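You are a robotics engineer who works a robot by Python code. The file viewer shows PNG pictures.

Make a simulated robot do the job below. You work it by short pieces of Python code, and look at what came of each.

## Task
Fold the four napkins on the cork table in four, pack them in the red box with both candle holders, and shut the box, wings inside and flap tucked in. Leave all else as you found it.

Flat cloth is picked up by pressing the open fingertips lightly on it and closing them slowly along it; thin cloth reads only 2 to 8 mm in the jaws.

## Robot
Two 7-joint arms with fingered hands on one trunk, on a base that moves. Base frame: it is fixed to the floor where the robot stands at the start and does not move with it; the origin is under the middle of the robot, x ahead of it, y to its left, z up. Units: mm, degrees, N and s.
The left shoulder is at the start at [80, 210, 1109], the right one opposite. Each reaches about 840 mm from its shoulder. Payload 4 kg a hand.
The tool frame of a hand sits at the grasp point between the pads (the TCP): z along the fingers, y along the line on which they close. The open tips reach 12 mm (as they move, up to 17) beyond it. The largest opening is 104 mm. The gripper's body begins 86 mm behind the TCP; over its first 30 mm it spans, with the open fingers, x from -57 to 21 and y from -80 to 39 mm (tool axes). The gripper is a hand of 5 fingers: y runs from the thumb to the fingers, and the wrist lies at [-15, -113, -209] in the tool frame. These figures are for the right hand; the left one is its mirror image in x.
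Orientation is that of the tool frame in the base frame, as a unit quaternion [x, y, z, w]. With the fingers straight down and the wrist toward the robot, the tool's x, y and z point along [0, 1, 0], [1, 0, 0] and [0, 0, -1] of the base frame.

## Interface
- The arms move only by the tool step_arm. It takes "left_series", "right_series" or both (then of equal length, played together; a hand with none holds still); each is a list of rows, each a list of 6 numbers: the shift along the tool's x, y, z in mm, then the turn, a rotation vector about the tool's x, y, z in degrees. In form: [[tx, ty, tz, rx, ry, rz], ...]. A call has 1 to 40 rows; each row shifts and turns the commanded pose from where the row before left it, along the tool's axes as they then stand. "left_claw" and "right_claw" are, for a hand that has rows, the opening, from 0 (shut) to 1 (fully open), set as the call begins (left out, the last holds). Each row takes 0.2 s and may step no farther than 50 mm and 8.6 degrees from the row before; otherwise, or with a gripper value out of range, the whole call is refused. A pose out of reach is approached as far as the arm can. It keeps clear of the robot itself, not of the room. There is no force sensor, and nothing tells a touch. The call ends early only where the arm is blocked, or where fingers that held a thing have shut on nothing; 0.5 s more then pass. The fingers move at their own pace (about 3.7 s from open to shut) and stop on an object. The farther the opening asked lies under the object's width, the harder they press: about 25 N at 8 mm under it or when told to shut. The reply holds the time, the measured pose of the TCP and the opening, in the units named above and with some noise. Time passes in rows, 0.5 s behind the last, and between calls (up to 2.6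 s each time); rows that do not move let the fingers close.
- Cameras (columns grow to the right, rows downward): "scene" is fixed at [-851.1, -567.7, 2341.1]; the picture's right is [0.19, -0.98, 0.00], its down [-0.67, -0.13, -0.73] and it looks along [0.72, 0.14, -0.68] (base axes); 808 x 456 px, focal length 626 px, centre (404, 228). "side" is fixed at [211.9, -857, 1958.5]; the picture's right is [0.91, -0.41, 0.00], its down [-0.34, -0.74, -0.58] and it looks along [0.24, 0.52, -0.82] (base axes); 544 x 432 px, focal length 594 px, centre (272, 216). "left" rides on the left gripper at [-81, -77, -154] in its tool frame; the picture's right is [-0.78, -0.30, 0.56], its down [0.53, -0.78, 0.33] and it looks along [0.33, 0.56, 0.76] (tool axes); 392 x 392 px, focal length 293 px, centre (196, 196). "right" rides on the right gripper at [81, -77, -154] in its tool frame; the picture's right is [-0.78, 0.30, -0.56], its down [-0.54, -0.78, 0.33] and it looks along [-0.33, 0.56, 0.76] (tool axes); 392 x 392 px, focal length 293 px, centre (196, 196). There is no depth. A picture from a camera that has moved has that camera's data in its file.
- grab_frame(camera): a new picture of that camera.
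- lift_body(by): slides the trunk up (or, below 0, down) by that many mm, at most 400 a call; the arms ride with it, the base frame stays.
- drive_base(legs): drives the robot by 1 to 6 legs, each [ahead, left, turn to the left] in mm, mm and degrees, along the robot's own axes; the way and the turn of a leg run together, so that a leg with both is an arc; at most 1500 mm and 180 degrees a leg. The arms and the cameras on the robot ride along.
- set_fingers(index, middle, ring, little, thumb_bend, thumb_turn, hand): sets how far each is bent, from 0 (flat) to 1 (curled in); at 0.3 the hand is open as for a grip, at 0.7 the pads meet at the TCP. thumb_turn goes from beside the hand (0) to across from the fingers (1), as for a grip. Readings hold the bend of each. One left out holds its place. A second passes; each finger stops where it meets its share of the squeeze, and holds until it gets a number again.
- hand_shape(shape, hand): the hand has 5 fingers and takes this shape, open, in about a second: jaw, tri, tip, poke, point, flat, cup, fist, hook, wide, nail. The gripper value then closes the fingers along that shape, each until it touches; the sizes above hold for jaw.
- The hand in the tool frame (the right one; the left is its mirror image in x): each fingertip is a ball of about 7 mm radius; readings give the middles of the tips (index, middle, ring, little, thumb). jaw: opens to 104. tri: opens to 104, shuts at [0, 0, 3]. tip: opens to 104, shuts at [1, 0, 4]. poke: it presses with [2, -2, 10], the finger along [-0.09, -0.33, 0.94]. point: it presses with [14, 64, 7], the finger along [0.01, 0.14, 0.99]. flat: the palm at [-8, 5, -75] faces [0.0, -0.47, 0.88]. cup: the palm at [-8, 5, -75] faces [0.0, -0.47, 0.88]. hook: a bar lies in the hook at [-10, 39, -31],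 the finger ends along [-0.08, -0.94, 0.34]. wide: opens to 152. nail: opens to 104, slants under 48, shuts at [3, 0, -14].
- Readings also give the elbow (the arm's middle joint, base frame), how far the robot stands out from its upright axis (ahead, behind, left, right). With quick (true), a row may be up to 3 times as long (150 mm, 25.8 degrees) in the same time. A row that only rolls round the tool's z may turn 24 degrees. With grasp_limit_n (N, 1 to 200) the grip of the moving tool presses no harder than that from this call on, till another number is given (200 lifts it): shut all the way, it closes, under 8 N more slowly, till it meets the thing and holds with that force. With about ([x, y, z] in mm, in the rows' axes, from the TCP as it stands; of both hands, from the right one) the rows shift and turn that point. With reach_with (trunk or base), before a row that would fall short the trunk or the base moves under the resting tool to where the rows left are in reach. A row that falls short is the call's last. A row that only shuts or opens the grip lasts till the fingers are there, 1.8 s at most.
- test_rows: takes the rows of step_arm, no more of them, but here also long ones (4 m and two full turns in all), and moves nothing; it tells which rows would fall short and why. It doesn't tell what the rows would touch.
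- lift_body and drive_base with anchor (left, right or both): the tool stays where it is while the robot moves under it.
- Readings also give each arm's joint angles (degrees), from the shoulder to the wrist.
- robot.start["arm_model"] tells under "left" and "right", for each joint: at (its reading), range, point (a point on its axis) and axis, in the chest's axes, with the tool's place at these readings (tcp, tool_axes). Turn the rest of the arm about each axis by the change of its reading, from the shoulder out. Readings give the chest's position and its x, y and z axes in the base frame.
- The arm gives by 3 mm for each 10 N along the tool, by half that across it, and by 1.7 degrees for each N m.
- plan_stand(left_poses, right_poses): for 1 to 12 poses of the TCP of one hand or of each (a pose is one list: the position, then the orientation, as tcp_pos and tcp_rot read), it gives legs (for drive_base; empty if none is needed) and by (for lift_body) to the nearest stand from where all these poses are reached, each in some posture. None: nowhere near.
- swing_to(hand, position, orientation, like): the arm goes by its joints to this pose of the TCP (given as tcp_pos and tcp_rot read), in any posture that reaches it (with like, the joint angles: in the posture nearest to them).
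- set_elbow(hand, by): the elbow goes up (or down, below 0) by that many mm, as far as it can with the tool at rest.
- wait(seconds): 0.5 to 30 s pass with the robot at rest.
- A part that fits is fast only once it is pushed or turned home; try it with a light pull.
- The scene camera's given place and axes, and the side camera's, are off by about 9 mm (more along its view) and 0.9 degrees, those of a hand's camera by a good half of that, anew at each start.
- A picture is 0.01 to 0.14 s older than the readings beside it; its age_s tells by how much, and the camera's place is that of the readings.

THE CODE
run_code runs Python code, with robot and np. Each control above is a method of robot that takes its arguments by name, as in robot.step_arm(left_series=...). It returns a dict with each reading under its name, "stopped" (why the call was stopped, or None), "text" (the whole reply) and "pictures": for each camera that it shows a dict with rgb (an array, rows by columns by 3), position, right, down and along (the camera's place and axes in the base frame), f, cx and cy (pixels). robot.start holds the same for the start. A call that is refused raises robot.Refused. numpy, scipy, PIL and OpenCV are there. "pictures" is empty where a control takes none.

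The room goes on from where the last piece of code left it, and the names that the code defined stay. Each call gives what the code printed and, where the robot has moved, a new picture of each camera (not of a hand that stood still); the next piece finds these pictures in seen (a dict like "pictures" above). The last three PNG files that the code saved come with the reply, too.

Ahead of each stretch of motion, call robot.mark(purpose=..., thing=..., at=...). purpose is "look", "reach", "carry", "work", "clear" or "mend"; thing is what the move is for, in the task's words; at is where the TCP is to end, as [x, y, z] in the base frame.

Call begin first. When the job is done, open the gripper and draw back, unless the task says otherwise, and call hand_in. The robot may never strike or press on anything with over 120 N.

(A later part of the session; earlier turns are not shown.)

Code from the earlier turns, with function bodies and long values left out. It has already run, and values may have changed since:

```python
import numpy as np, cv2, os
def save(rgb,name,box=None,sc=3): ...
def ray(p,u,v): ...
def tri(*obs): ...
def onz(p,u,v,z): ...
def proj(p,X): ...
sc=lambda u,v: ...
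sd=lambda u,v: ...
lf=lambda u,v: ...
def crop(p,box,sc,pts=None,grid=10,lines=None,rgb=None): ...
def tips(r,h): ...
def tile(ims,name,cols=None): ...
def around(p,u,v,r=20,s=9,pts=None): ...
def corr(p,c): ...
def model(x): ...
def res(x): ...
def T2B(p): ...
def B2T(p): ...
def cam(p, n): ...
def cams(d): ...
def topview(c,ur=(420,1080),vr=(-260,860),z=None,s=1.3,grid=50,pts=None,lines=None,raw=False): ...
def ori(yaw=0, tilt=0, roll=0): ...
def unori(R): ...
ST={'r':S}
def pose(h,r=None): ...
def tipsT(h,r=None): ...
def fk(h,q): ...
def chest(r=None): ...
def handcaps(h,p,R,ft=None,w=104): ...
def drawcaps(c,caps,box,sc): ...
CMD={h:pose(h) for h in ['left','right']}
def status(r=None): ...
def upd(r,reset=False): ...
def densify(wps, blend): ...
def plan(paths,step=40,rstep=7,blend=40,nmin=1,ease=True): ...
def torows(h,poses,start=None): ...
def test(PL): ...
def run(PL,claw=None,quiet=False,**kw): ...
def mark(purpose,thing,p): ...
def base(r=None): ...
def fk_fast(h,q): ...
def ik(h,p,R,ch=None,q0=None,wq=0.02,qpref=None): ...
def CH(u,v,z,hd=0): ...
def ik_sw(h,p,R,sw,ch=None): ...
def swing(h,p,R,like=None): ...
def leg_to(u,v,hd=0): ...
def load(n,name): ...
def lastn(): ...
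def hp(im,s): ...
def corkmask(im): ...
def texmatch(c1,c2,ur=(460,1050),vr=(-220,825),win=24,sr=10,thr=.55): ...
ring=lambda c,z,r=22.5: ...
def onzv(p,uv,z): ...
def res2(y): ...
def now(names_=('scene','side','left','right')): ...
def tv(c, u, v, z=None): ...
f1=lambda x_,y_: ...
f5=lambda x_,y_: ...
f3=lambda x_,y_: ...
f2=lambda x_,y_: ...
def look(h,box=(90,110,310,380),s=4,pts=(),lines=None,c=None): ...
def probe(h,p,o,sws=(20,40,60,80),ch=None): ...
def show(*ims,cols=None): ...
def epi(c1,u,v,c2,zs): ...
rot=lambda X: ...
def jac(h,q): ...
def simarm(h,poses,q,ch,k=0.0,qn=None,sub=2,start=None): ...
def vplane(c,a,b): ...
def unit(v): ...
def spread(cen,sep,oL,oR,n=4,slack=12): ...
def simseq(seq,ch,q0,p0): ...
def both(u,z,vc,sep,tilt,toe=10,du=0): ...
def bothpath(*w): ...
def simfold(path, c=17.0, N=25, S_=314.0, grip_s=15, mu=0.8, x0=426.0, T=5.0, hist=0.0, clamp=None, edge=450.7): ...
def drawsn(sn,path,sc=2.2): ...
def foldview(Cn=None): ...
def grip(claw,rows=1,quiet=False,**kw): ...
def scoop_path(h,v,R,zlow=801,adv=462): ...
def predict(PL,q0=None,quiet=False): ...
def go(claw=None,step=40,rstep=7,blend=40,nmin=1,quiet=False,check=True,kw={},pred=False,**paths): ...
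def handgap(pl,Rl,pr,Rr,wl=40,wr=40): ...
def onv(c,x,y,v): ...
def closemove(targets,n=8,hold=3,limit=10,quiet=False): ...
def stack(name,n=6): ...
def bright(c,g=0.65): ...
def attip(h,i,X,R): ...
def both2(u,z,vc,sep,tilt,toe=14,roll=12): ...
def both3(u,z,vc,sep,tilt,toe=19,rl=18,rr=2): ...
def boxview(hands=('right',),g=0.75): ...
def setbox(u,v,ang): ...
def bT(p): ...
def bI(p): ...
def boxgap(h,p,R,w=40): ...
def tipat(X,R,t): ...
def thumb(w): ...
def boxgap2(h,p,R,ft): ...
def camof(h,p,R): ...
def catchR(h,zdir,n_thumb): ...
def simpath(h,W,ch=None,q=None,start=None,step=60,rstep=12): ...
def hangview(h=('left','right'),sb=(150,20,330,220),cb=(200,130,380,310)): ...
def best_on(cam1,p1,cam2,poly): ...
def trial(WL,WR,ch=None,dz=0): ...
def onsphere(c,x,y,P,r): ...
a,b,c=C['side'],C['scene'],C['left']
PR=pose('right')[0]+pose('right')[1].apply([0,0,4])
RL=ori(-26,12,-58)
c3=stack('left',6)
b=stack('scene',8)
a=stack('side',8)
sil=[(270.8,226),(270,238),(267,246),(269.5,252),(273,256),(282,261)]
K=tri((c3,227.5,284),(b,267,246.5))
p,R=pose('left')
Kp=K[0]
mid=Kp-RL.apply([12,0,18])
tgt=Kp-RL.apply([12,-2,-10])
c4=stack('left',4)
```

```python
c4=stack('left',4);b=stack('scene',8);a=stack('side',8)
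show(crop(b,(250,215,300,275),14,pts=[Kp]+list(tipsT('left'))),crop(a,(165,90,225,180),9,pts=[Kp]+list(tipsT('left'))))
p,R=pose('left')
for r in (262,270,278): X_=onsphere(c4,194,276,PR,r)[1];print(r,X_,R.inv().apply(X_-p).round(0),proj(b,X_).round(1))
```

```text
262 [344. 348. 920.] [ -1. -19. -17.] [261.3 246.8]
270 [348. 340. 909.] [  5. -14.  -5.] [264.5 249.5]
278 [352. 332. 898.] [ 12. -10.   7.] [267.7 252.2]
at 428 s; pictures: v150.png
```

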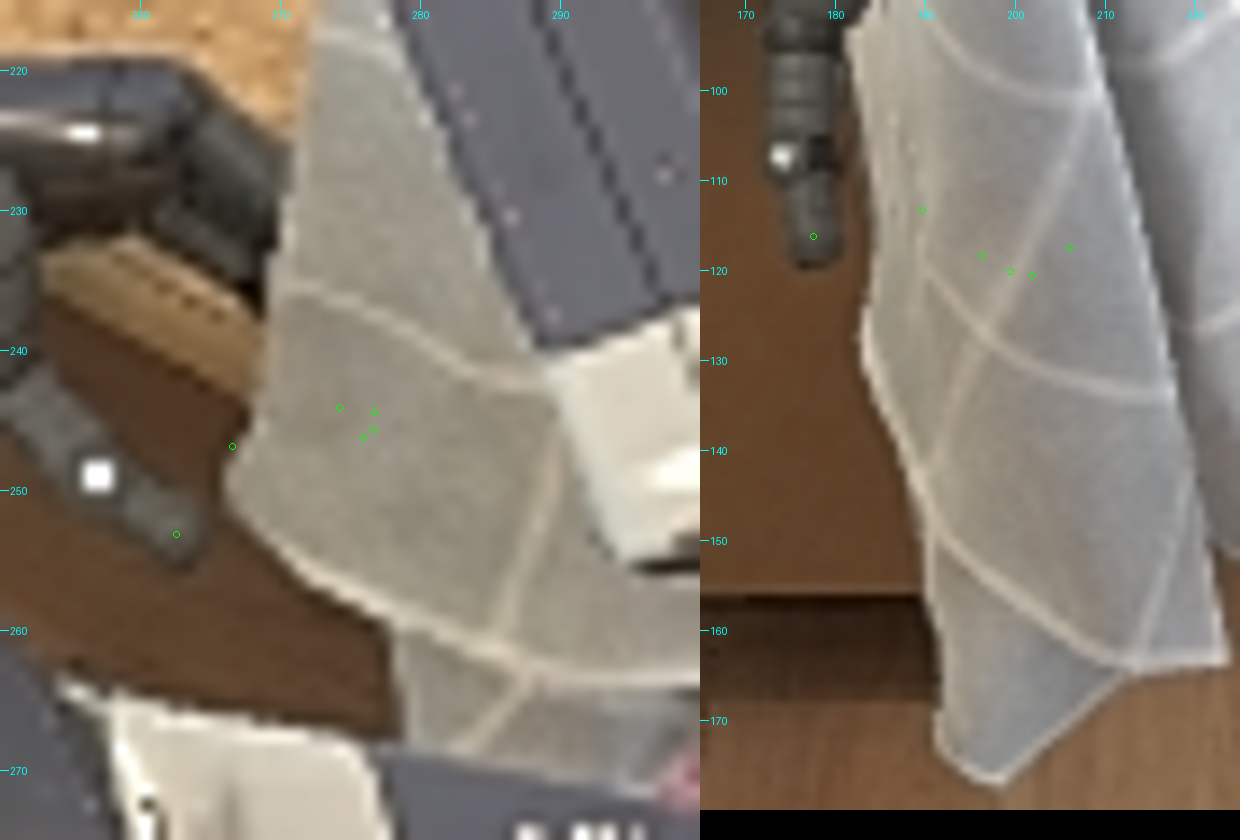

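```python
tgt=CMD['left'][0]+RL.apply([-2,-8,1])
go(left=[(tgt,RL)],claw={'left':0.2},step=3,nmin=4)
c4=stack('left',4);b=stack('scene',8)
show(look('left',(130,170,310,350),4.5,c=bright(c4,.7)),crop(b,(250,215,300,275),13,pts=list(tipsT('left'))))
```

```text
t=429.8 stopped=None base [-65. 322.] hd 0.1 chest z 1197
  left [351.5 329.6 912.9] [-26.7  12.8 -58.1] w 16.2 err [ 0.6 -1.   0.5] elb [ 38. 717. 960.] q [  77   37 -104  105   85  -37   11]
  right [ 414.   289.7 1169.7] [41.8 22.4 -0.2] w 0.0 err [-1.  -0.3 -0.3] elb [ 260.   -3. 1067.] q [ 23  67 -35 113  56 -92  17]
at 430 s; pictures: scene, left, side, v151.png
```

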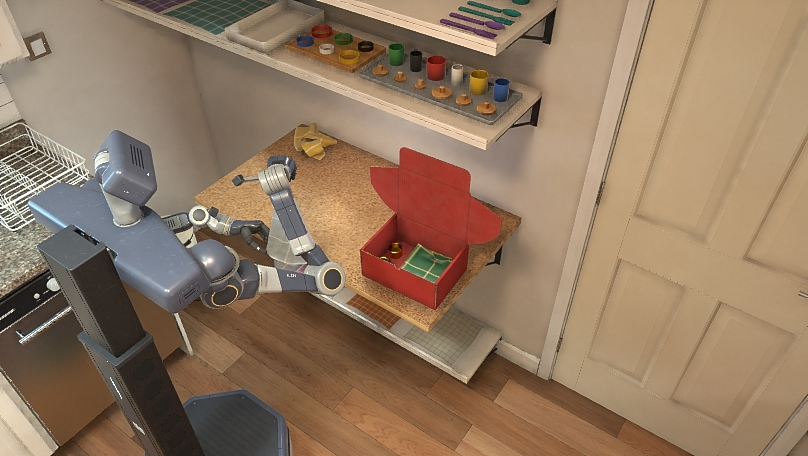

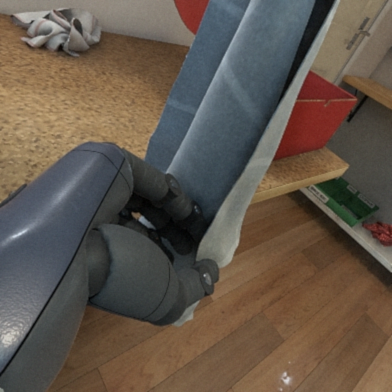

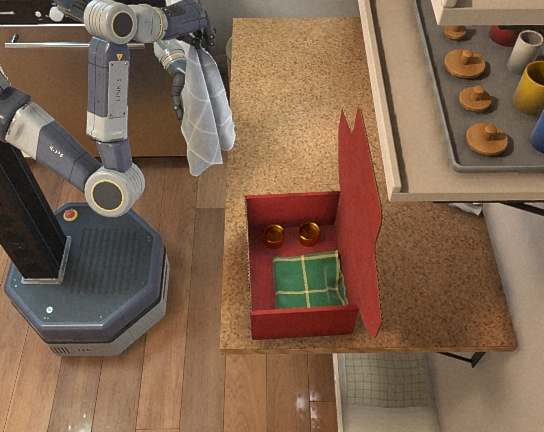

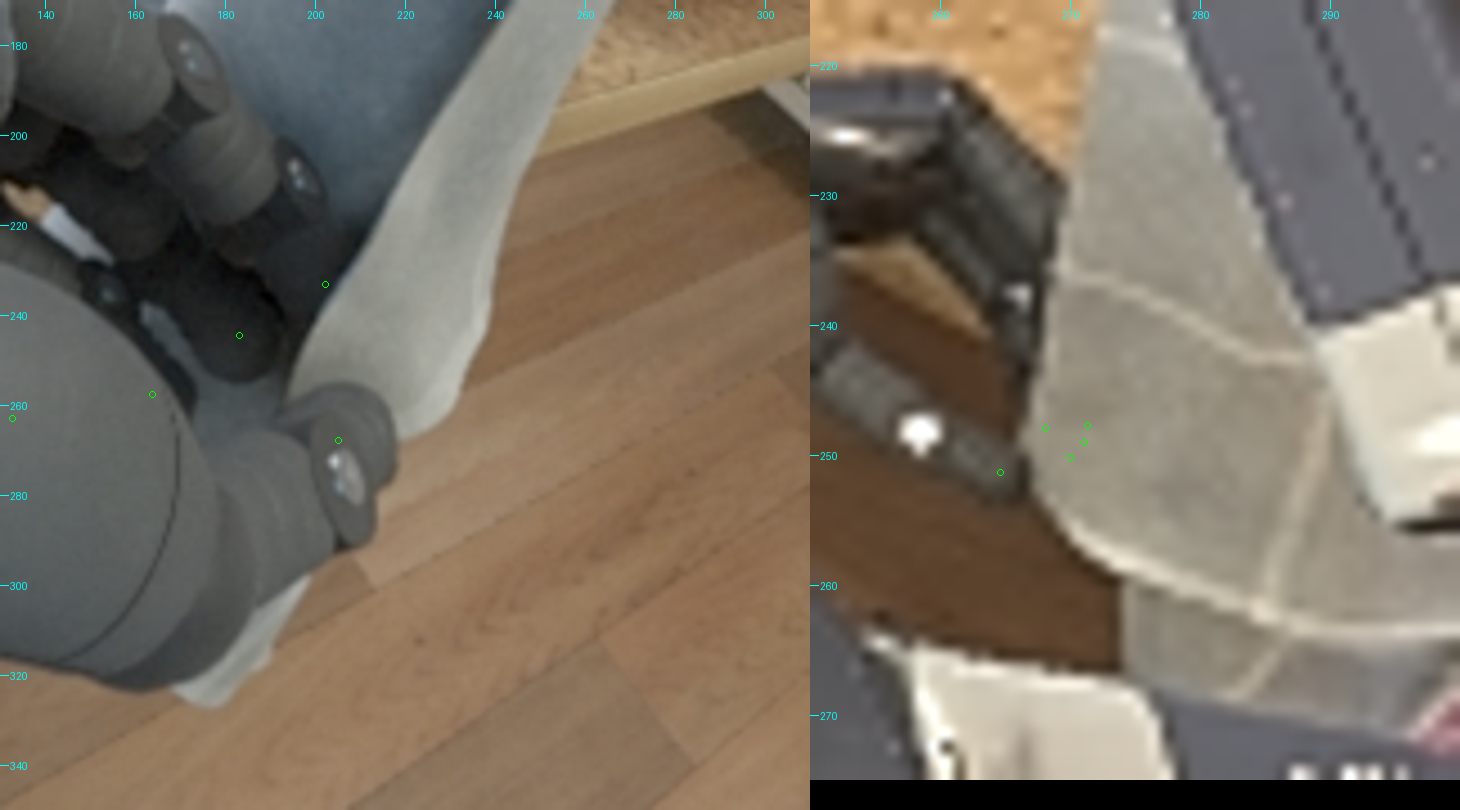

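```python
tgt=CMD['left'][0]+RL.apply([-3,-3,13])
closemove({'left':(tgt,RL)},n=2,hold=4,limit=10)
c4=stack('left',4);b=stack('scene',8)
show(look('left',(130,170,310,350),4.5,c=bright(c4,.7)),crop(b,(250,215,300,275),13,pts=list(tipsT('left'))));print(ST['r']['left_fingertips'])
```

```text
t=432.4 stopped=None base [-65. 322.] hd 0.1 chest z 1197
  left [345.8 318.7 908.3] [-26.7  12.8 -58.1] w 2.1 err [ 0.7 -0.5  0.4] elb [ 37. 712. 957.] q [  77   36 -106  106   82  -35   12]
  right [ 413.9  289.6 1169.7] [41.9 22.3 -0.2] w 0.0 err [-1.1 -0.4 -0.3] elb [ 260.   -3. 1067.] q [ 23  67 -35 113  56 -92  17]
[[-5.9, 8.5, 3.5], [9.8, 3.6, 2.9], [26.7, 2.1, -0.3], [43.0, 3.2, -12.6], [0.4, -4.3, 0.8]]
at 432 s; pictures: scene, left, side, v152.png
```

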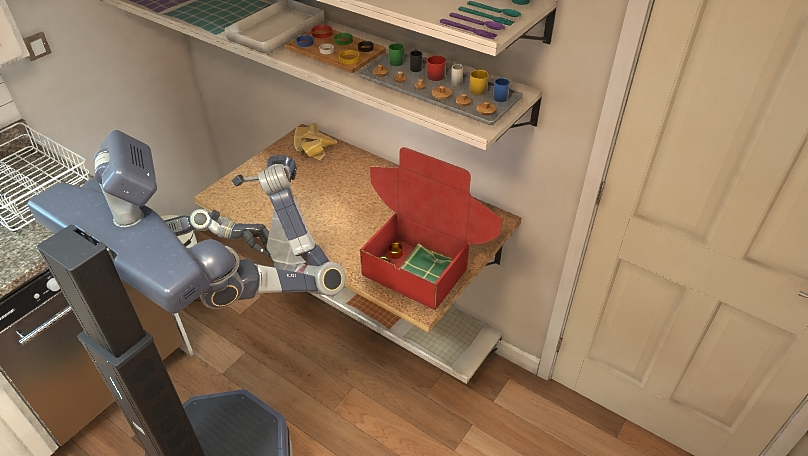

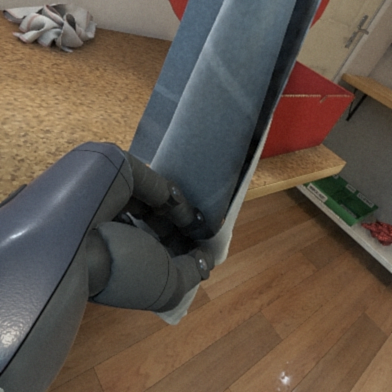

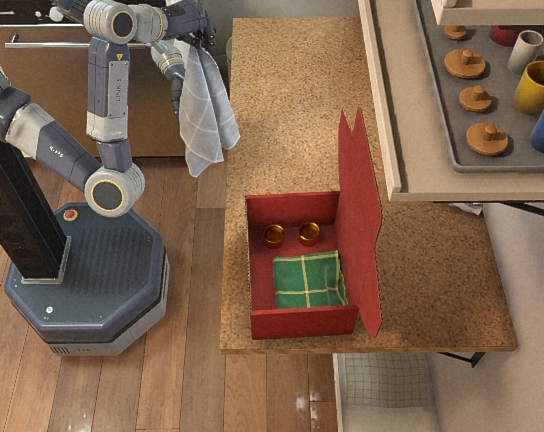

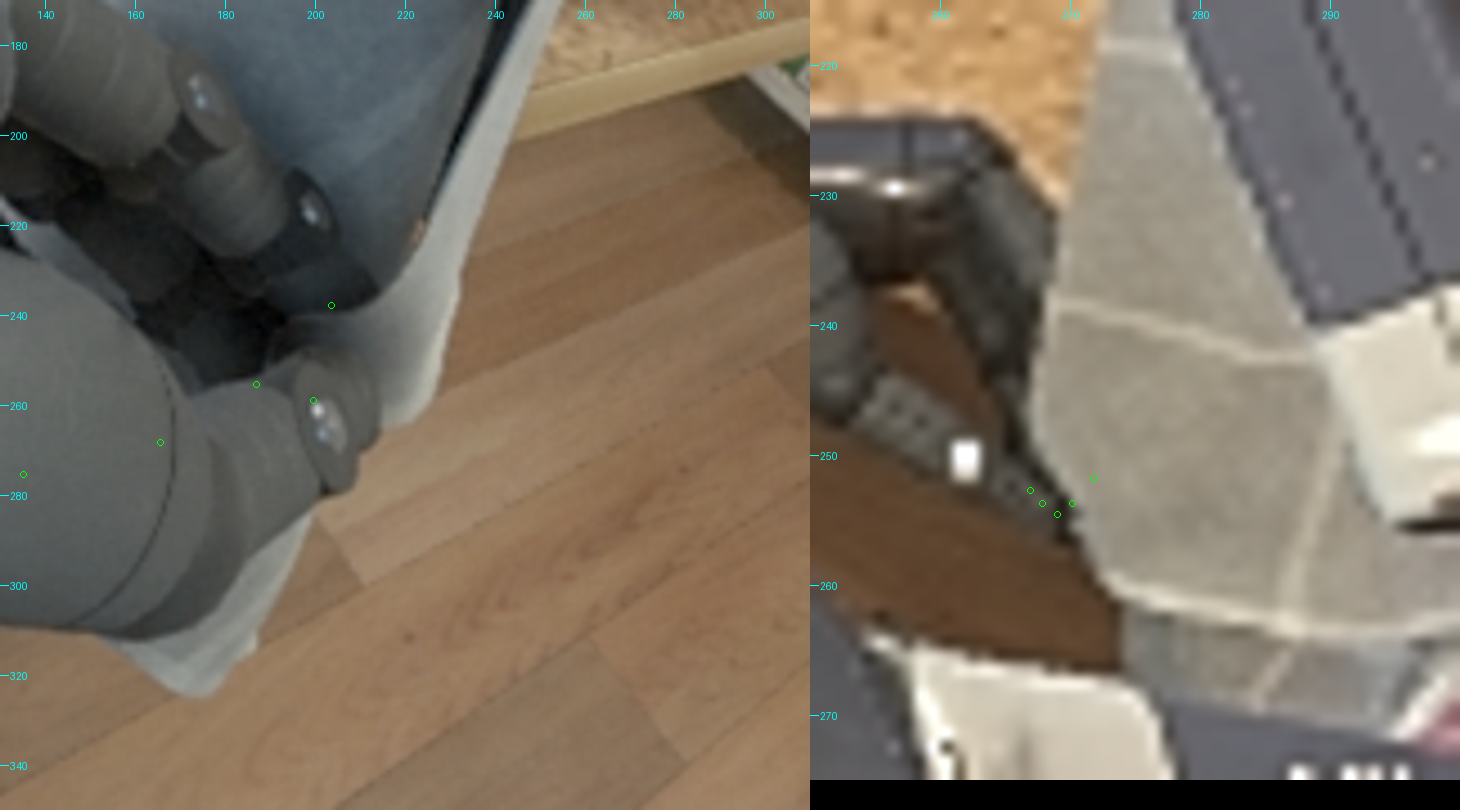

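```python
vc=390;sep=266
def foldseq(vc,sep):
    return [('drag',bothpath(both(540,925,vc,sep,25,14),both(708,868,vc,sep,25,14))),
     ('fold',bothpath(both(650,905,vc,sep,30,14),both(570,900,vc,sep,35,14),both(500,868,vc,sep,38,14),both(434,834,vc,sep,38,14))),
     ('edge',dict(left=[((390,420,850),ori(0,42)),((430,255,815),ori(10,45)),((462,255,815),ori(10,45))],right=[((400,150,900),ori(14,30,10)),((400,60,980),ori(10,20,35)),((400,50,1000),ori(10,20,45))]))]
cp=chest()[0];q0={h:ST['r'][h+'_joint angles'] for h in CMD}
for cz in (1197,1150,1113):
    print(cz)
    Wp=spread((412,vc,1040+1197-cz),sep,ori(-12,33,0),ori(12,33,0))
    q,P=simseq([('spread',Wp)],chest(),q0,dict(CMD))
    P={h:(P[h][0]-[0,0,1197-cz],P[h][1]) for h in P}
    simseq(foldseq(vc,sep),CH(cp[0],cp[1],cz),q,P)
```

```text
1197
spread   left  q [ 82  52 -87 133  26 -55  33] elb [  27  771 1010] minz 962 maxv 771 marg [ 18  72  41  14  86  60 139] j6max -35 j2min 38
spread   right q [ 33  26 -64 130  -6 -77  29] elb [111  31 925] minz 925 maxv 31 marg [ 74  58  83  16 109  23 143] j6max -77 j2min 26
drag     left  q [ 28  68 -89  42  65 -13  10] elb [ 252  683 1084] minz 1007 maxv 769 marg [ 26  56  58  17  99  61 139] j6max -13 j2min 51
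drag     right q [  9  57 -56  40  23 -24  25] elb [ 258   61 1028] minz 925 maxv 61 marg [ 72  67  83  20 141  40 142] j6max -24 j2min 26
fold     left  q [ 107   32 -127  103    4   -8   22] elb [-48 692 948] minz 945 maxv 729 marg [  0  57  20  44 112  92 142] j6max -8 j2min 31
fold     right q [ 37 -17 -43 101  19 -16 -32] elb [-73 165 915] minz 899 maxv 165 marg [ 58  49  80  46 145  81 140] j6max -16 j2min -17
edge     left  q [ 102  -21 -144   63  -99  -55   96] elb [ 24 443 911] minz 896 maxv 689 marg [ 0 45  0 37 65 55 76] j6max -9 j2min -21
edge     right q [ 47  20  -5 106  66 -93  -2] elb [ 72  52 909] minz 897 maxv 162 marg [ 60  49 109  28  98  22 137] j6max -21 j2min -17
1150
spread   left  q [ 76  63 -76 134  36 -61  40] elb [  60  798 1058] minz 963 maxv 798 marg [ 22  61  41  13  86  54 132] j6max -36 j2min 38
spread   right q [ 28  42 -59 131   3 -89  36] elb [180   9 969] minz 969 maxv 9 marg [ 78  57  88  16 109  23 136] j6max -89 j2min 42
drag     left  q [ 30  70 -84  48  60 -20  12] elb [ 249  695 1046] minz 1000 maxv 796 marg [ 32  54  63  16 104  56 133] j6max -20 j2min 61
drag     right q [ 11  60 -55  47  25 -31  24] elb [263  52 991] minz 913 maxv 52 marg [ 76  64  87  18 139  29 136] j6max -31 j2min 39
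fold     left  q [ 106   35 -122  110    6  -17   24] elb [-51 705 911] minz 910 maxv 745 marg [  1  55  25  37 112  86 140] j6max -17 j2min 35
fold     right q [ 49 -20 -54 109  14 -26 -30] elb [-69 188 872] minz 853 maxv 188 marg [ 48  46  75  38 143  73 140] j6max -26 j2min -20
edge     left  q [ 102  -21 -146   72  -92  -56   85] elb [ 24 444 864] minz 849 maxv 701 marg [ 0 45  0 30 72 54 87] j6max -19 j2min -21
edge     right q [ 61  28 -22 108  72 -90   9] elb [ 71   0 879] minz 851 maxv 185 marg [ 46  47  96  22  92  25 141] j6max -30 j2min -19
1113
spread   left  q [ 74  72 -68 133  44 -64  43] elb [  79  813 1099] minz 963 maxv 813 marg [ 24  52  41  14  86  51 129] j6max -36 j2min 38
spread   right q [ 25  54 -53 130  11 -96  40] elb [ 222    2 1011] minz 1011 maxv 2 marg [ 79  57  94  17 109  19 132] j6max -92 j2min 54
drag     left  q [ 31  73 -81  52  59 -25  13] elb [ 250  701 1022] minz 994 maxv 810 marg [ 35  51  66  17 105  53 130] j6max -25 j2min 67
drag     right q [ 11  62 -54  50  26 -36  23] elb [269  48 965] minz 902 maxv 48 marg [ 78  62  89  19 138  23 133] j6max -36 j2min 47
fold     left  q [ 102   39 -116  116    8  -23   27] elb [-40 722 884] minz 884 maxv 757 marg [  5  52  31  31 110  82 138] j6max -23 j2min 39
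fold     right q [ 51 -17 -60 115   5 -33 -20] elb [-58 180 830] minz 814 maxv 180 marg [ 51  49  72  32 141  68 140] j6max -33 j2min -17
edge     left  q [ 101  -22 -146   78  -88  -57   77] elb [ 25 438 828] minz 812 maxv 697 marg [ 0 44  0 24 76 53 95] j6max -26 j2min -22
edge     right q [ 64  36 -26 109  76 -89  16] elb [ 78 -34 860] minz 814 maxv 176 marg [ 43  50  90  19  88  26 151] j6max -37 j2min -16
at 432 s; pictures: none, as the robot has not moved
```

```python
for bu,cz in [(-63,1113),(-130,1113),(-130,1190)]:
    ch=CH(bu,322,cz);print('base',bu,cz)
    for v,o in [(270,(10,45,0)),(270,(-12,45,0)),(270,(10,35,0))]: probe('left',(462,v,815),o,sws=(0,20,40,60),ch=ch)
```

```text
base -63 1113
left (462, 270, 815) (10, 45, 0)
     0 [-53.  17.   0.  81. -77. -65.  77.] True [ 57. 479. 820.]
     20 [163. -23. 131.  81. -63. -77.  82.] False [118. 517. 831.]
     40 [ -5.  34. -75.  81. -49. -88.  89.] True [180. 540. 862.]
     60 [ -2.  47. -92.  81. -34. -96.  99.] True [236. 545. 909.]
left (462, 270, 815) (-12, 45, 0)
     0 [-42.   6.  -0.  94. -60. -34.  60.] True [ 24. 526. 812.]
     20 [ 21.  16. -76.  94. -55. -47.  72.] True [ 83. 580. 824.]
     40 [ 25.  31. -93.  94. -49. -58.  83.] True [147. 616. 856.]
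     60 [  21.   45. -104.   94.  -40.  -69.   94.] True [210. 630. 905.]
left (462, 270, 815) (10, 35, 0)
     0 [-51.  20.   0.  85. -63. -68.  65.] True [ 69. 468. 825.]
     20 [-18.  25. -45.  85. -50. -79.  73.] True [130. 510. 836.]
     40 [ -5.  37. -71.  85. -37. -89.  82.] True [192. 538. 870.]
     60 [ -1.  50. -89.  85. -21. -95.  94.] True [246. 548. 921.]
base -130 1113
left (462, 270, 815) (10, 45, 0)
     0 [-45.  25.  -0.  70. -77. -57.  78.] True [ 26. 456. 833.]
     20 [-21.  29. -38.  70. -62. -67.  82.] True [ 76. 497. 843.]
     40 [ -8.  38. -65.  70. -48. -77.  89.] True [127. 526. 872.]
     60 [ -4.  49. -85.  70. -33. -84.  98.] True [175. 538. 916.]
left (462, 270, 815) (-12, 45, 0)
     0 [-34.  16.  -0.  83. -54. -28.  54.] True [ -0. 498. 819.]
     20 [  3.  22. -51.  83. -51. -38.  69.] True [ 47. 554. 830.]
     40 [ 16.  34. -77.  83. -46. -48.  81.] True [100. 596. 861.]
     60 [ 17.  47. -93.  83. -38. -57.  94.] True [152. 618. 908.]
left (462, 270, 815) (10, 35, 0)
     0 [-43.  29.  -0.  73. -61. -61.  65.] True [ 40. 447. 840.]
     20 [-21.  32. -36.  73. -48. -70.  72.] True [ 89. 492. 851.]
     40 [ -8.  41. -62.  73. -35. -78.  81.] True [140. 525. 882.]
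     60 [ -3.  53. -82.  73. -20. -84.  92.] True [185. 541. 929.]
base -130 1190
left (462, 270, 815) (10, 45, 0)
     0 [-45.  25.  -0.  56. -86. -55.  95.] True [ 24. 458. 909.]
     20 [-25.  28. -36.  56. -70. -64.  97.] True [ 66. 492. 917.]
     40 [-13.  35. -64.  56. -54. -72. 102.] True [112. 514. 939.]
     60 [ -9.  44. -85.  56. -38. -79. 109.] True [155. 521. 973.]
left (462, 270, 815) (-12, 45, 0)
     0 [ 145.  -15. -180.   69.  -84.  -22.   87.] False [ -6. 502. 895.]
     20 [  1.  20. -51.  69. -72. -34.  92.] True [ 37. 551. 903.]
     40 [ 13.  30. -78.  69. -61. -44.  99.] True [ 86. 585. 928.]
     60 [ 14.  41. -95.  69. -50. -53. 107.] True [136. 601. 965.]
left (462, 270, 815) (10, 35, 0)
     0 [ 136.  -26. -180.   61.  -69.  -55.   80.] False [ 32. 455. 912.]
     20 [-23.  29. -36.  61. -55. -64.  85.] True [ 76. 493. 921.]
     40 [-11.  37. -63.  61. -41. -71.  92.] True [123. 519. 946.]
     60 [ -6.  47. -84.  62. -26. -77. 101.] True [167. 530. 984.]
at 432 s; pictures: none, as the robot has not moved
```

```python
def foldseq(vc,sep,tf=30,toe=14):
    vN=vc-135
    return [('drag',bothpath(both(540,925,vc,sep,tf,toe),both(700,868,vc,sep,tf,toe))),
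     ('fold',bothpath(both(645,905,vc,sep,32,toe),both(568,900,vc,sep,35,toe),both(500,868,vc,sep,38,toe),both(434,834,vc,sep,38,toe))),
     ('via',dict(left=[((410,vc+110,860),ori(-12,25)),((420,vN+90,875),ori(0,18))],right=[((405,vc-190,870),ori(14,25,10)),((410,vc-290,950),ori(12,16,30))])),
     ('edge',dict(left=[((425,vN,830),ori(8,40)),((462,vN,815),ori(8,45))],right=[((410,vc-320,980),ori(10,16,40)),((410,vc-330,1000),ori(10,16,50))]))]
for bu,cz,vc,tf in [(-63,1113,400,25),(-125,1113,400,35),(-125,1150,400,38),(-125,1113,370,35)]:
    print(bu,cz,vc)
    du=bu-cp[0];off=np.array([du,0,cz-1197])
    Wp=spread(np.array([412,vc,1040])-off,sep,ori(-12,33,0),ori(12,33,0))
    q,P=simseq([('spread',Wp)],chest(),q0,dict(CMD))
    P={h:(P[h][0]+off,P[h][1]) for h in P}
    simseq(foldseq(vc,sep,tf),CH(bu,cp[1],cz),q,P)
```

```text
-63 1113 400
spread   left  q [ 76  73 -69 132  46 -62  41] elb [  67  816 1100] minz 963 maxv 816 marg [ 23  51  41  15  86  53 131] j6max -36 j2min 38
spread   right q [ 23  55 -54 129  10 -96  42] elb [ 229    8 1015] minz 1015 maxv 8 marg [ 80  57  93  18 109  19 130] j6max -92 j2min 55
drag     left  q [ 34  73 -81  54  60 -25  12] elb [ 241  710 1020] minz 996 maxv 813 marg [ 32  51  66  17 104  55 132] j6max -25 j2min 68
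drag     right q [ 11  62 -55  52  24 -37  26] elb [266  48 963] minz 906 maxv 48 marg [ 80  62  88  20 140  22 131] j6max -37 j2min 48
fold     left  q [ 102   40 -115  115   12  -22   24] elb [-44 726 888] minz 887 maxv 761 marg [  5  53  32  32 111  84 141] j6max -22 j2min 40
fold     right q [ 50 -15 -61 114  -1 -32 -13] elb [-55 171 827] minz 817 maxv 171 marg [ 53  51  73  33 144  67 138] j6max -32 j2min -15
via      left  q [ 18  37 -69 114  -9 -94  54] elb [176 608 870] minz 849 maxv 731 marg [  7  84  34  21 149  21 118] j6max -27 j2min 29
via      right q [ 62  34 -41 115  61 -84  14] elb [ 76 -30 858] minz 814 maxv 166 marg [ 45  52  87  22 103  31 158] j6max -38 j2min -14
edge     left  q [ -3  36 -79  82 -47 -87  90] elb [190 545 869] minz 862 maxv 603 marg [ 90  88  68  35 117  22  82] j6max -87 j2min 34
edge     right q [ 64  39 -31 105  79 -86  20] elb [ 81 -46 869] minz 859 maxv -31 marg [ 43  85 106  32  85  29 152] j6max -84 j2min 35
-125 1113 400
spread   left  q [ 67  74 -69 120  44 -58  39] elb [ 110  806 1106] minz 963 maxv 806 marg [ 29  50  42  25  86  57 133] j6max -36 j2min 38
spread   right q [ 22  55 -50 118  12 -86  37] elb [ 231   13 1014] minz 1014 maxv 13 marg [ 81  57  97  29 109  23 135] j6max -86 j2min 55
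drag     left  q [  19   87 -134   32   79    9   46] elb [ 233  645 1110] minz 975 maxv 803 marg [ 41  37  13  29  80  59 126] j6max 9 j2min 63
drag     right q [  4  67 -55  31  24 -15  27] elb [222  80 984] minz 900 maxv 80 marg [ 82  57  92  29 140  33 136] j6max -15 j2min 47
fold     left  q [ 60   7 -51 105  40 -40 -34] elb [-49 562 813] minz 813 maxv 676 marg [ 47  37  26  38  79  75 138] j6max 3 j2min 7
fold     right q [ 44  13 -69 103 -13 -36  25] elb [-17  61 820] minz 820 maxv 67 marg [ 63  59  78  37 143  74 137] j6max -21 j2min 13
via      left  q [ 10  37 -52 102  -9 -85  45] elb [119 580 866] minz 814 maxv 608 marg [ 48  74  93  34 130  30 127] j6max -44 j2min 8
via      right q [ 60  46 -49 103  64 -72  16] elb [ 43 -70 895] minz 821 maxv 53 marg [ 47  78  77  34 100  43 150] j6max -40 j2min 14
edge     left  q [ -9  36 -63  72 -50 -75  88] elb [123 527 865] minz 856 maxv 575 marg [ 98  88  84  46 114  32  84] j6max -75 j2min 33
edge     right q [ 61  48 -40  94  82 -75  19] elb [ 43 -77 901] minz 896 maxv -71 marg [ 45  76  98  45  82  40 153] j6max -73 j2min 46
-125 1150 400
spread   left  q [ 69  66 -74 120  37 -55  37] elb [  97  796 1070] minz 963 maxv 796 marg [ 28  58  42  26  86  60 135] j6max -36 j2min 38
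spread   right q [ 24  46 -53 118   6 -80  35] elb [200  17 981] minz 981 maxv 17 marg [ 80  57  94  28 109  23 137] j6max -80 j2min 46
drag     left  q [  21   74 -105   27   48    9   46] elb [ 217  656 1072] minz 977 maxv 792 marg [ 39  50  42  25 116  63 126] j6max 9 j2min 56
drag     right q [  1  63 -51  25   4  -6  41] elb [ 213   93 1002] minz 912 maxv 93 marg [ 80  61  90  23 159  39 131] j6max -6 j2min 39
fold     left  q [  85   37 -103  100    9  -17   28] elb [-49 722 914] minz 914 maxv 745 marg [ 22  49  44  34 115  93 132] j6max 3 j2min 37
fold     right q [ 53  11 -79  98 -18 -29  30] elb [-30  59 856] minz 856 maxv 72 marg [ 54  62  68  33 146  79 130] j6max -13 j2min 11
via      left  q [ 20  42 -71 100  -5 -81  57] elb [129 620 921] minz 905 maxv 733 marg [ 24  82  45  37 150  34 115] j6max -22 j2min 36
via      right q [ 70  49 -67 102  69 -60  16] elb [  13 -100  949] minz 859 maxv 47 marg [ 37  75  63  37  95  55 146] j6max -33 j2min 14
edge     left  q [ -6  41 -77  66 -44 -77  98] elb [146 533 920] minz 910 maxv 613 marg [ 89  83  70  48 120  34  74] j6max -77 j2min 38
edge     right q [ 71  50 -57  93  89 -64  15] elb [   8 -102  950] minz 950 maxv -100 marg [ 35  74  81  46  75  51 156] j6max -60 j2min 49
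-125 1113 370
spread   left  q [ 61  73 -69 121  39 -63  44] elb [ 139  794 1103] minz 963 maxv 794 marg [ 30  51  42  24  86  52 128] j6max -36 j2min 38
spread   right q [ 27  52 -48 119  15 -84  32] elb [ 214    0 1004] minz 1004 maxv -0 marg [ 79  57  99  28 109  23 140] j6max -84 j2min 52
drag     left  q [  20   82 -112   34   74    1   30] elb [ 227  653 1077] minz 971 maxv 790 marg [ 47  42  35  28  90  55 129] j6max 1 j2min 63
drag     right q [  8  66 -55  33  32 -15  17] elb [217  62 980] minz 891 maxv 62 marg [ 78  58  92  30 132  34 141] j6max -15 j2min 44
fold     left  q [ 79  35 -97 106   8 -26  27] elb [-34 708 867] minz 867 maxv 732 marg [ 28  52  50  40 105  85 139] j6max -12 j2min 35
fold     right q [ 51   9 -68 105  -1 -34  10] elb [-35  71 817] minz 817 maxv 71 marg [ 56  60  79  39 137  75 145] j6max -21 j2min 9
via      left  q [ 12  49 -67  99  -1 -88  59] elb [165 598 909] minz 869 maxv 715 marg [ 30  75  51  34 151  27 113] j6max -32 j2min 35
via      right q [ 61  46 -46 100  67 -74  11] elb [ 39 -73 895] minz 818 maxv 63 marg [ 46  77  78  35  97  41 161] j6max -39 j2min 11
edge     left  q [-12  47 -77  66 -37 -82  96] elb [169 511 906] minz 899 maxv 591 marg [ 95  76  70  50 127  28  76] j6max -82 j2min 45
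edge     right q [ 62  49 -37  89  84 -78  15] elb [ 43 -82 906] minz 896 maxv -74 marg [ 44  75 101  48  80  37 157] j6max -75 j2min 46
at 432 s; pictures: none, as the robot has not moved
```

```python
vc=385;sep=268
Wp=spread((408,vc,1135),sep,ori(-12,33,0),ori(12,33,0))
mark('work','grey napkin',Wp['left'][-1][0]-[0,0,85])
go(**Wp,step=36,pred=True)
upd(robot.lift_body(by=-85),True);status()
C=hangview(sb=(130,0,290,220),cb=(190,150,370,330))
```

```text
pred left q [ 72  75 -66 133  46 -66  45] elb [  86.  815. 1110.] counter gap 81 table/box gap 363 margins [ 25  49  41  14  86  49 127] max j6 -36 min j2 38
 pred right q [ 25  56 -52 131  15 -98  41] elb [ 229.   -2. 1021.] counter gap 818 table/box gap 157 margins [ 79  57  95  16 109  17 131] max j6 -92 min j2 56
t=435.2 stopped=None base [-65. 322.] hd 0.1 chest z 1197
  left [ 408.2  518.6 1135.3] [-12.   33.3   0. ] w 1.3 err [ 0.2 -0.4  0.3] elb [  82.  812. 1107.] q [ 73  74 -66 134  47 -66  44]
  right [ 407.1  250.6 1134.3] [11.8 33.2 -0.2] w 0.0 err [-0.9 -0.4 -0.7] elb [ 230.   -5. 1022.] q [ 25  57 -52 132  14 -99  41]
t=436.8 stopped=None base [-65. 322.] hd 0.1 chest z 1112
  left [ 407.4  518.6 1050.7] [-12.   33.3  -0.1] w 1.3 err [0. 0. 0.] elb [  82.  813. 1023.] q [ 73  74 -66 134  46 -66  44]
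  right [ 407.   251.1 1050.4] [11.8 33.2 -0.2] w 0.0 err [0. 0. 0.] elb [231.  -4. 939.] q [ 25  57 -52 132  14 -99  42]
at 437 s; pictures: scene, right, left, side, v153.png
```

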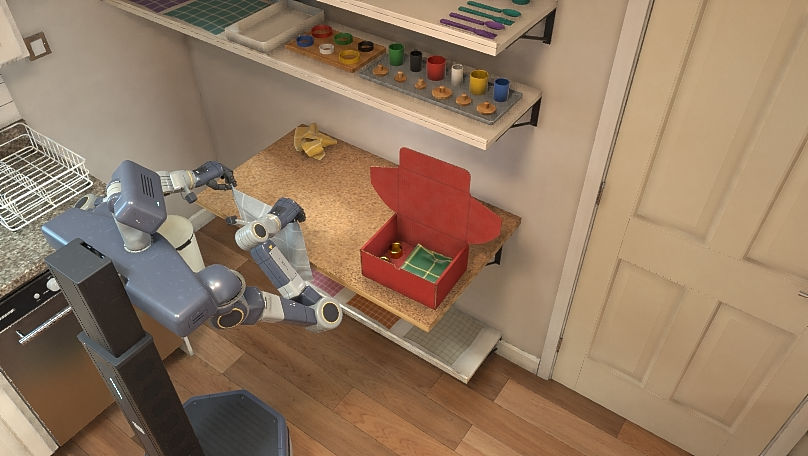

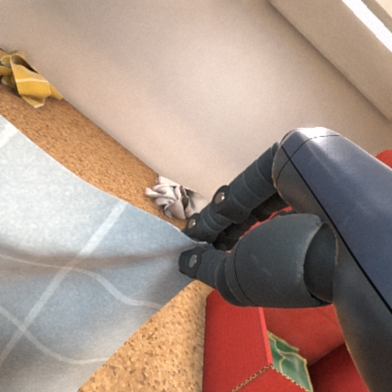

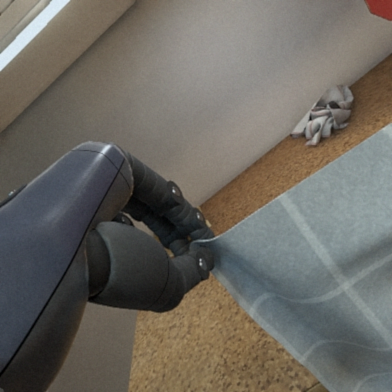

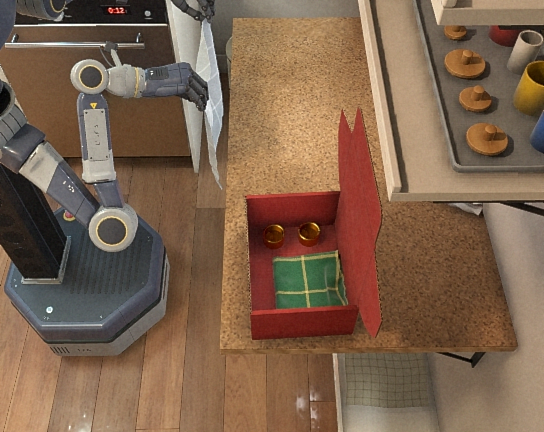

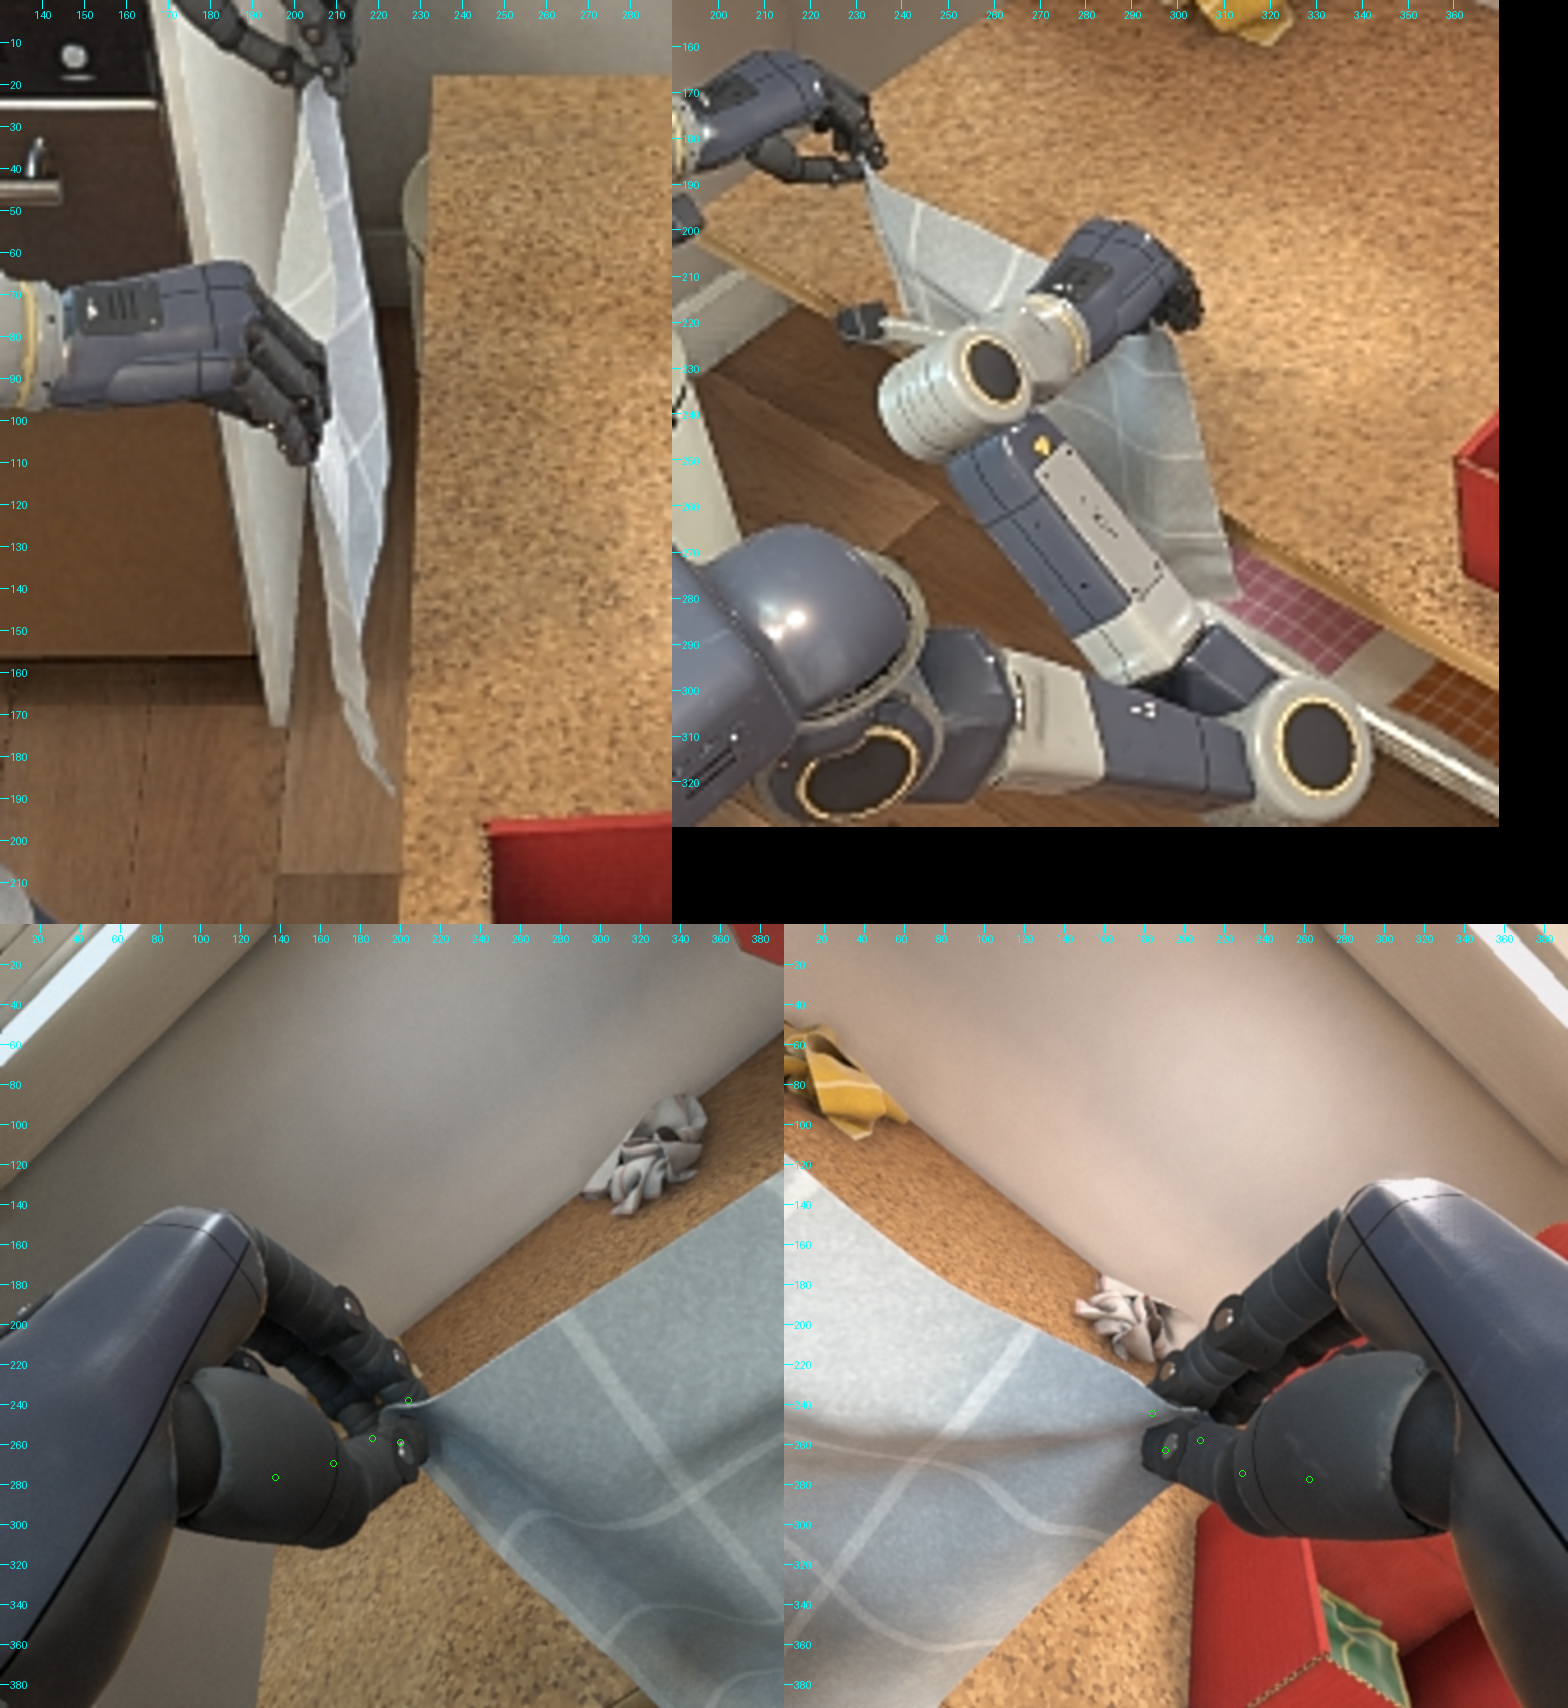

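```python
a,b=C['side'],C['scene']
BR=tri((a,224,189.7),(b,312.7,279.7));print(BR,np.linalg.norm(BR[0]-pose('right')[0]))
# top edge: stripe ends
cl_,cr_=C['left'],C['right']
print('L stripe',tri((cl_,281,196),(b,240.5,194.5)))
print('mid',best_on(b,(265.5,206.5),cl_,[(281,196),(340,157),(391,124)]),best_on(b,(265.5,206.5),cr_,[(0,115),(60,167),(123,202)]))
print('R stripe',best_on(cr_,(123,202),a,[(200,40),(196,60),(198,100)]))
def onu(c,x,y,u):
    o,d=ray(c,x,y);return (o+d*(u-o[0])/d[0]).round(1)
print([onu(cr_,*p,408) for p in [(123,202),(60,167),(0,115)]],[onu(cl_,*p,408) for p in [(281,196),(340,157),(391,124)]])
print(tipsT('left')[[0,4]],tipsT('right')[[0,4]])
```

```text
(array([439. , 235.1, 746.4]), [2.5, 2.5]) 306.10180366311977
L stripe (array([ 391.2,  456.8, 1055.3]), [0.9, 0.9])
mid ((array([ 415.2,  374.6, 1032.1]), [3.5, 3.5]), array([391., 124.])) ((array([ 400.9,  358.2, 1045.9]), [0.1, 0.1]), array([ 31. , 141.9]))
R stripe ((array([ 397. ,  302.6, 1053.5]), [0.7, 0.7]), array([197. ,  79.3]))
[array([ 408. ,  302.5, 1046.6]), array([ 408. ,  341.5, 1040.1]), array([ 408. ,  381.3, 1043.4])] [array([ 408. ,  455.8, 1046.7]), array([ 408. ,  414.5, 1043.4]), array([ 408. ,  380.8, 1040.4])]
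[[ 414.99  510.94 1052.44]
 [ 404.39  519.64 1047.67]] [[ 409.23  258.91 1047.99]
 [ 404.19  249.56 1043.88]]
at 437 s; pictures: none, as the robot has not moved
```

```python
sep=273
Wp=bothpath(both(540,925,vc,sep,25,14),both(706,868,vc,sep,25,14))
mark('work','grey napkin',Wp['left'][-1][0])
go(**Wp,step=[34,26],pred=True)
C=foldview()
```

```text
pred left q [ 32  73 -81  52  58 -25  14] elb [ 249.  702. 1020.] counter gap 56 table/box gap 212 margins [ 36  51  66  16 106  50 128] max j6 -25 min j2 68
 pred right q [ 13  62 -55  51  28 -36  22] elb [266.  41. 964.] counter gap 769 table/box gap 114 margins [ 76  62  89  18 136  20 132] max j6 -36 min j2 48
t=440.4 stopped=None base [-65. 322.] hd 0.1 chest z 1112
  left [706.8 521.6 868.3] [-14.   25.1  -0.2] w 1.3 err [0.8 0.1 0.3] elb [ 245.  702. 1018.] q [ 32  72 -80  54  58 -26  14]
  right [706.2 249.4 867.3] [14.3 25.   0.2] w 0.0 err [ 0.2  0.9 -0.7] elb [265.  38. 961.] q [ 13  62 -54  52  27 -37  22]
at 440 s; pictures: scene, right, left, side, v154.png
```

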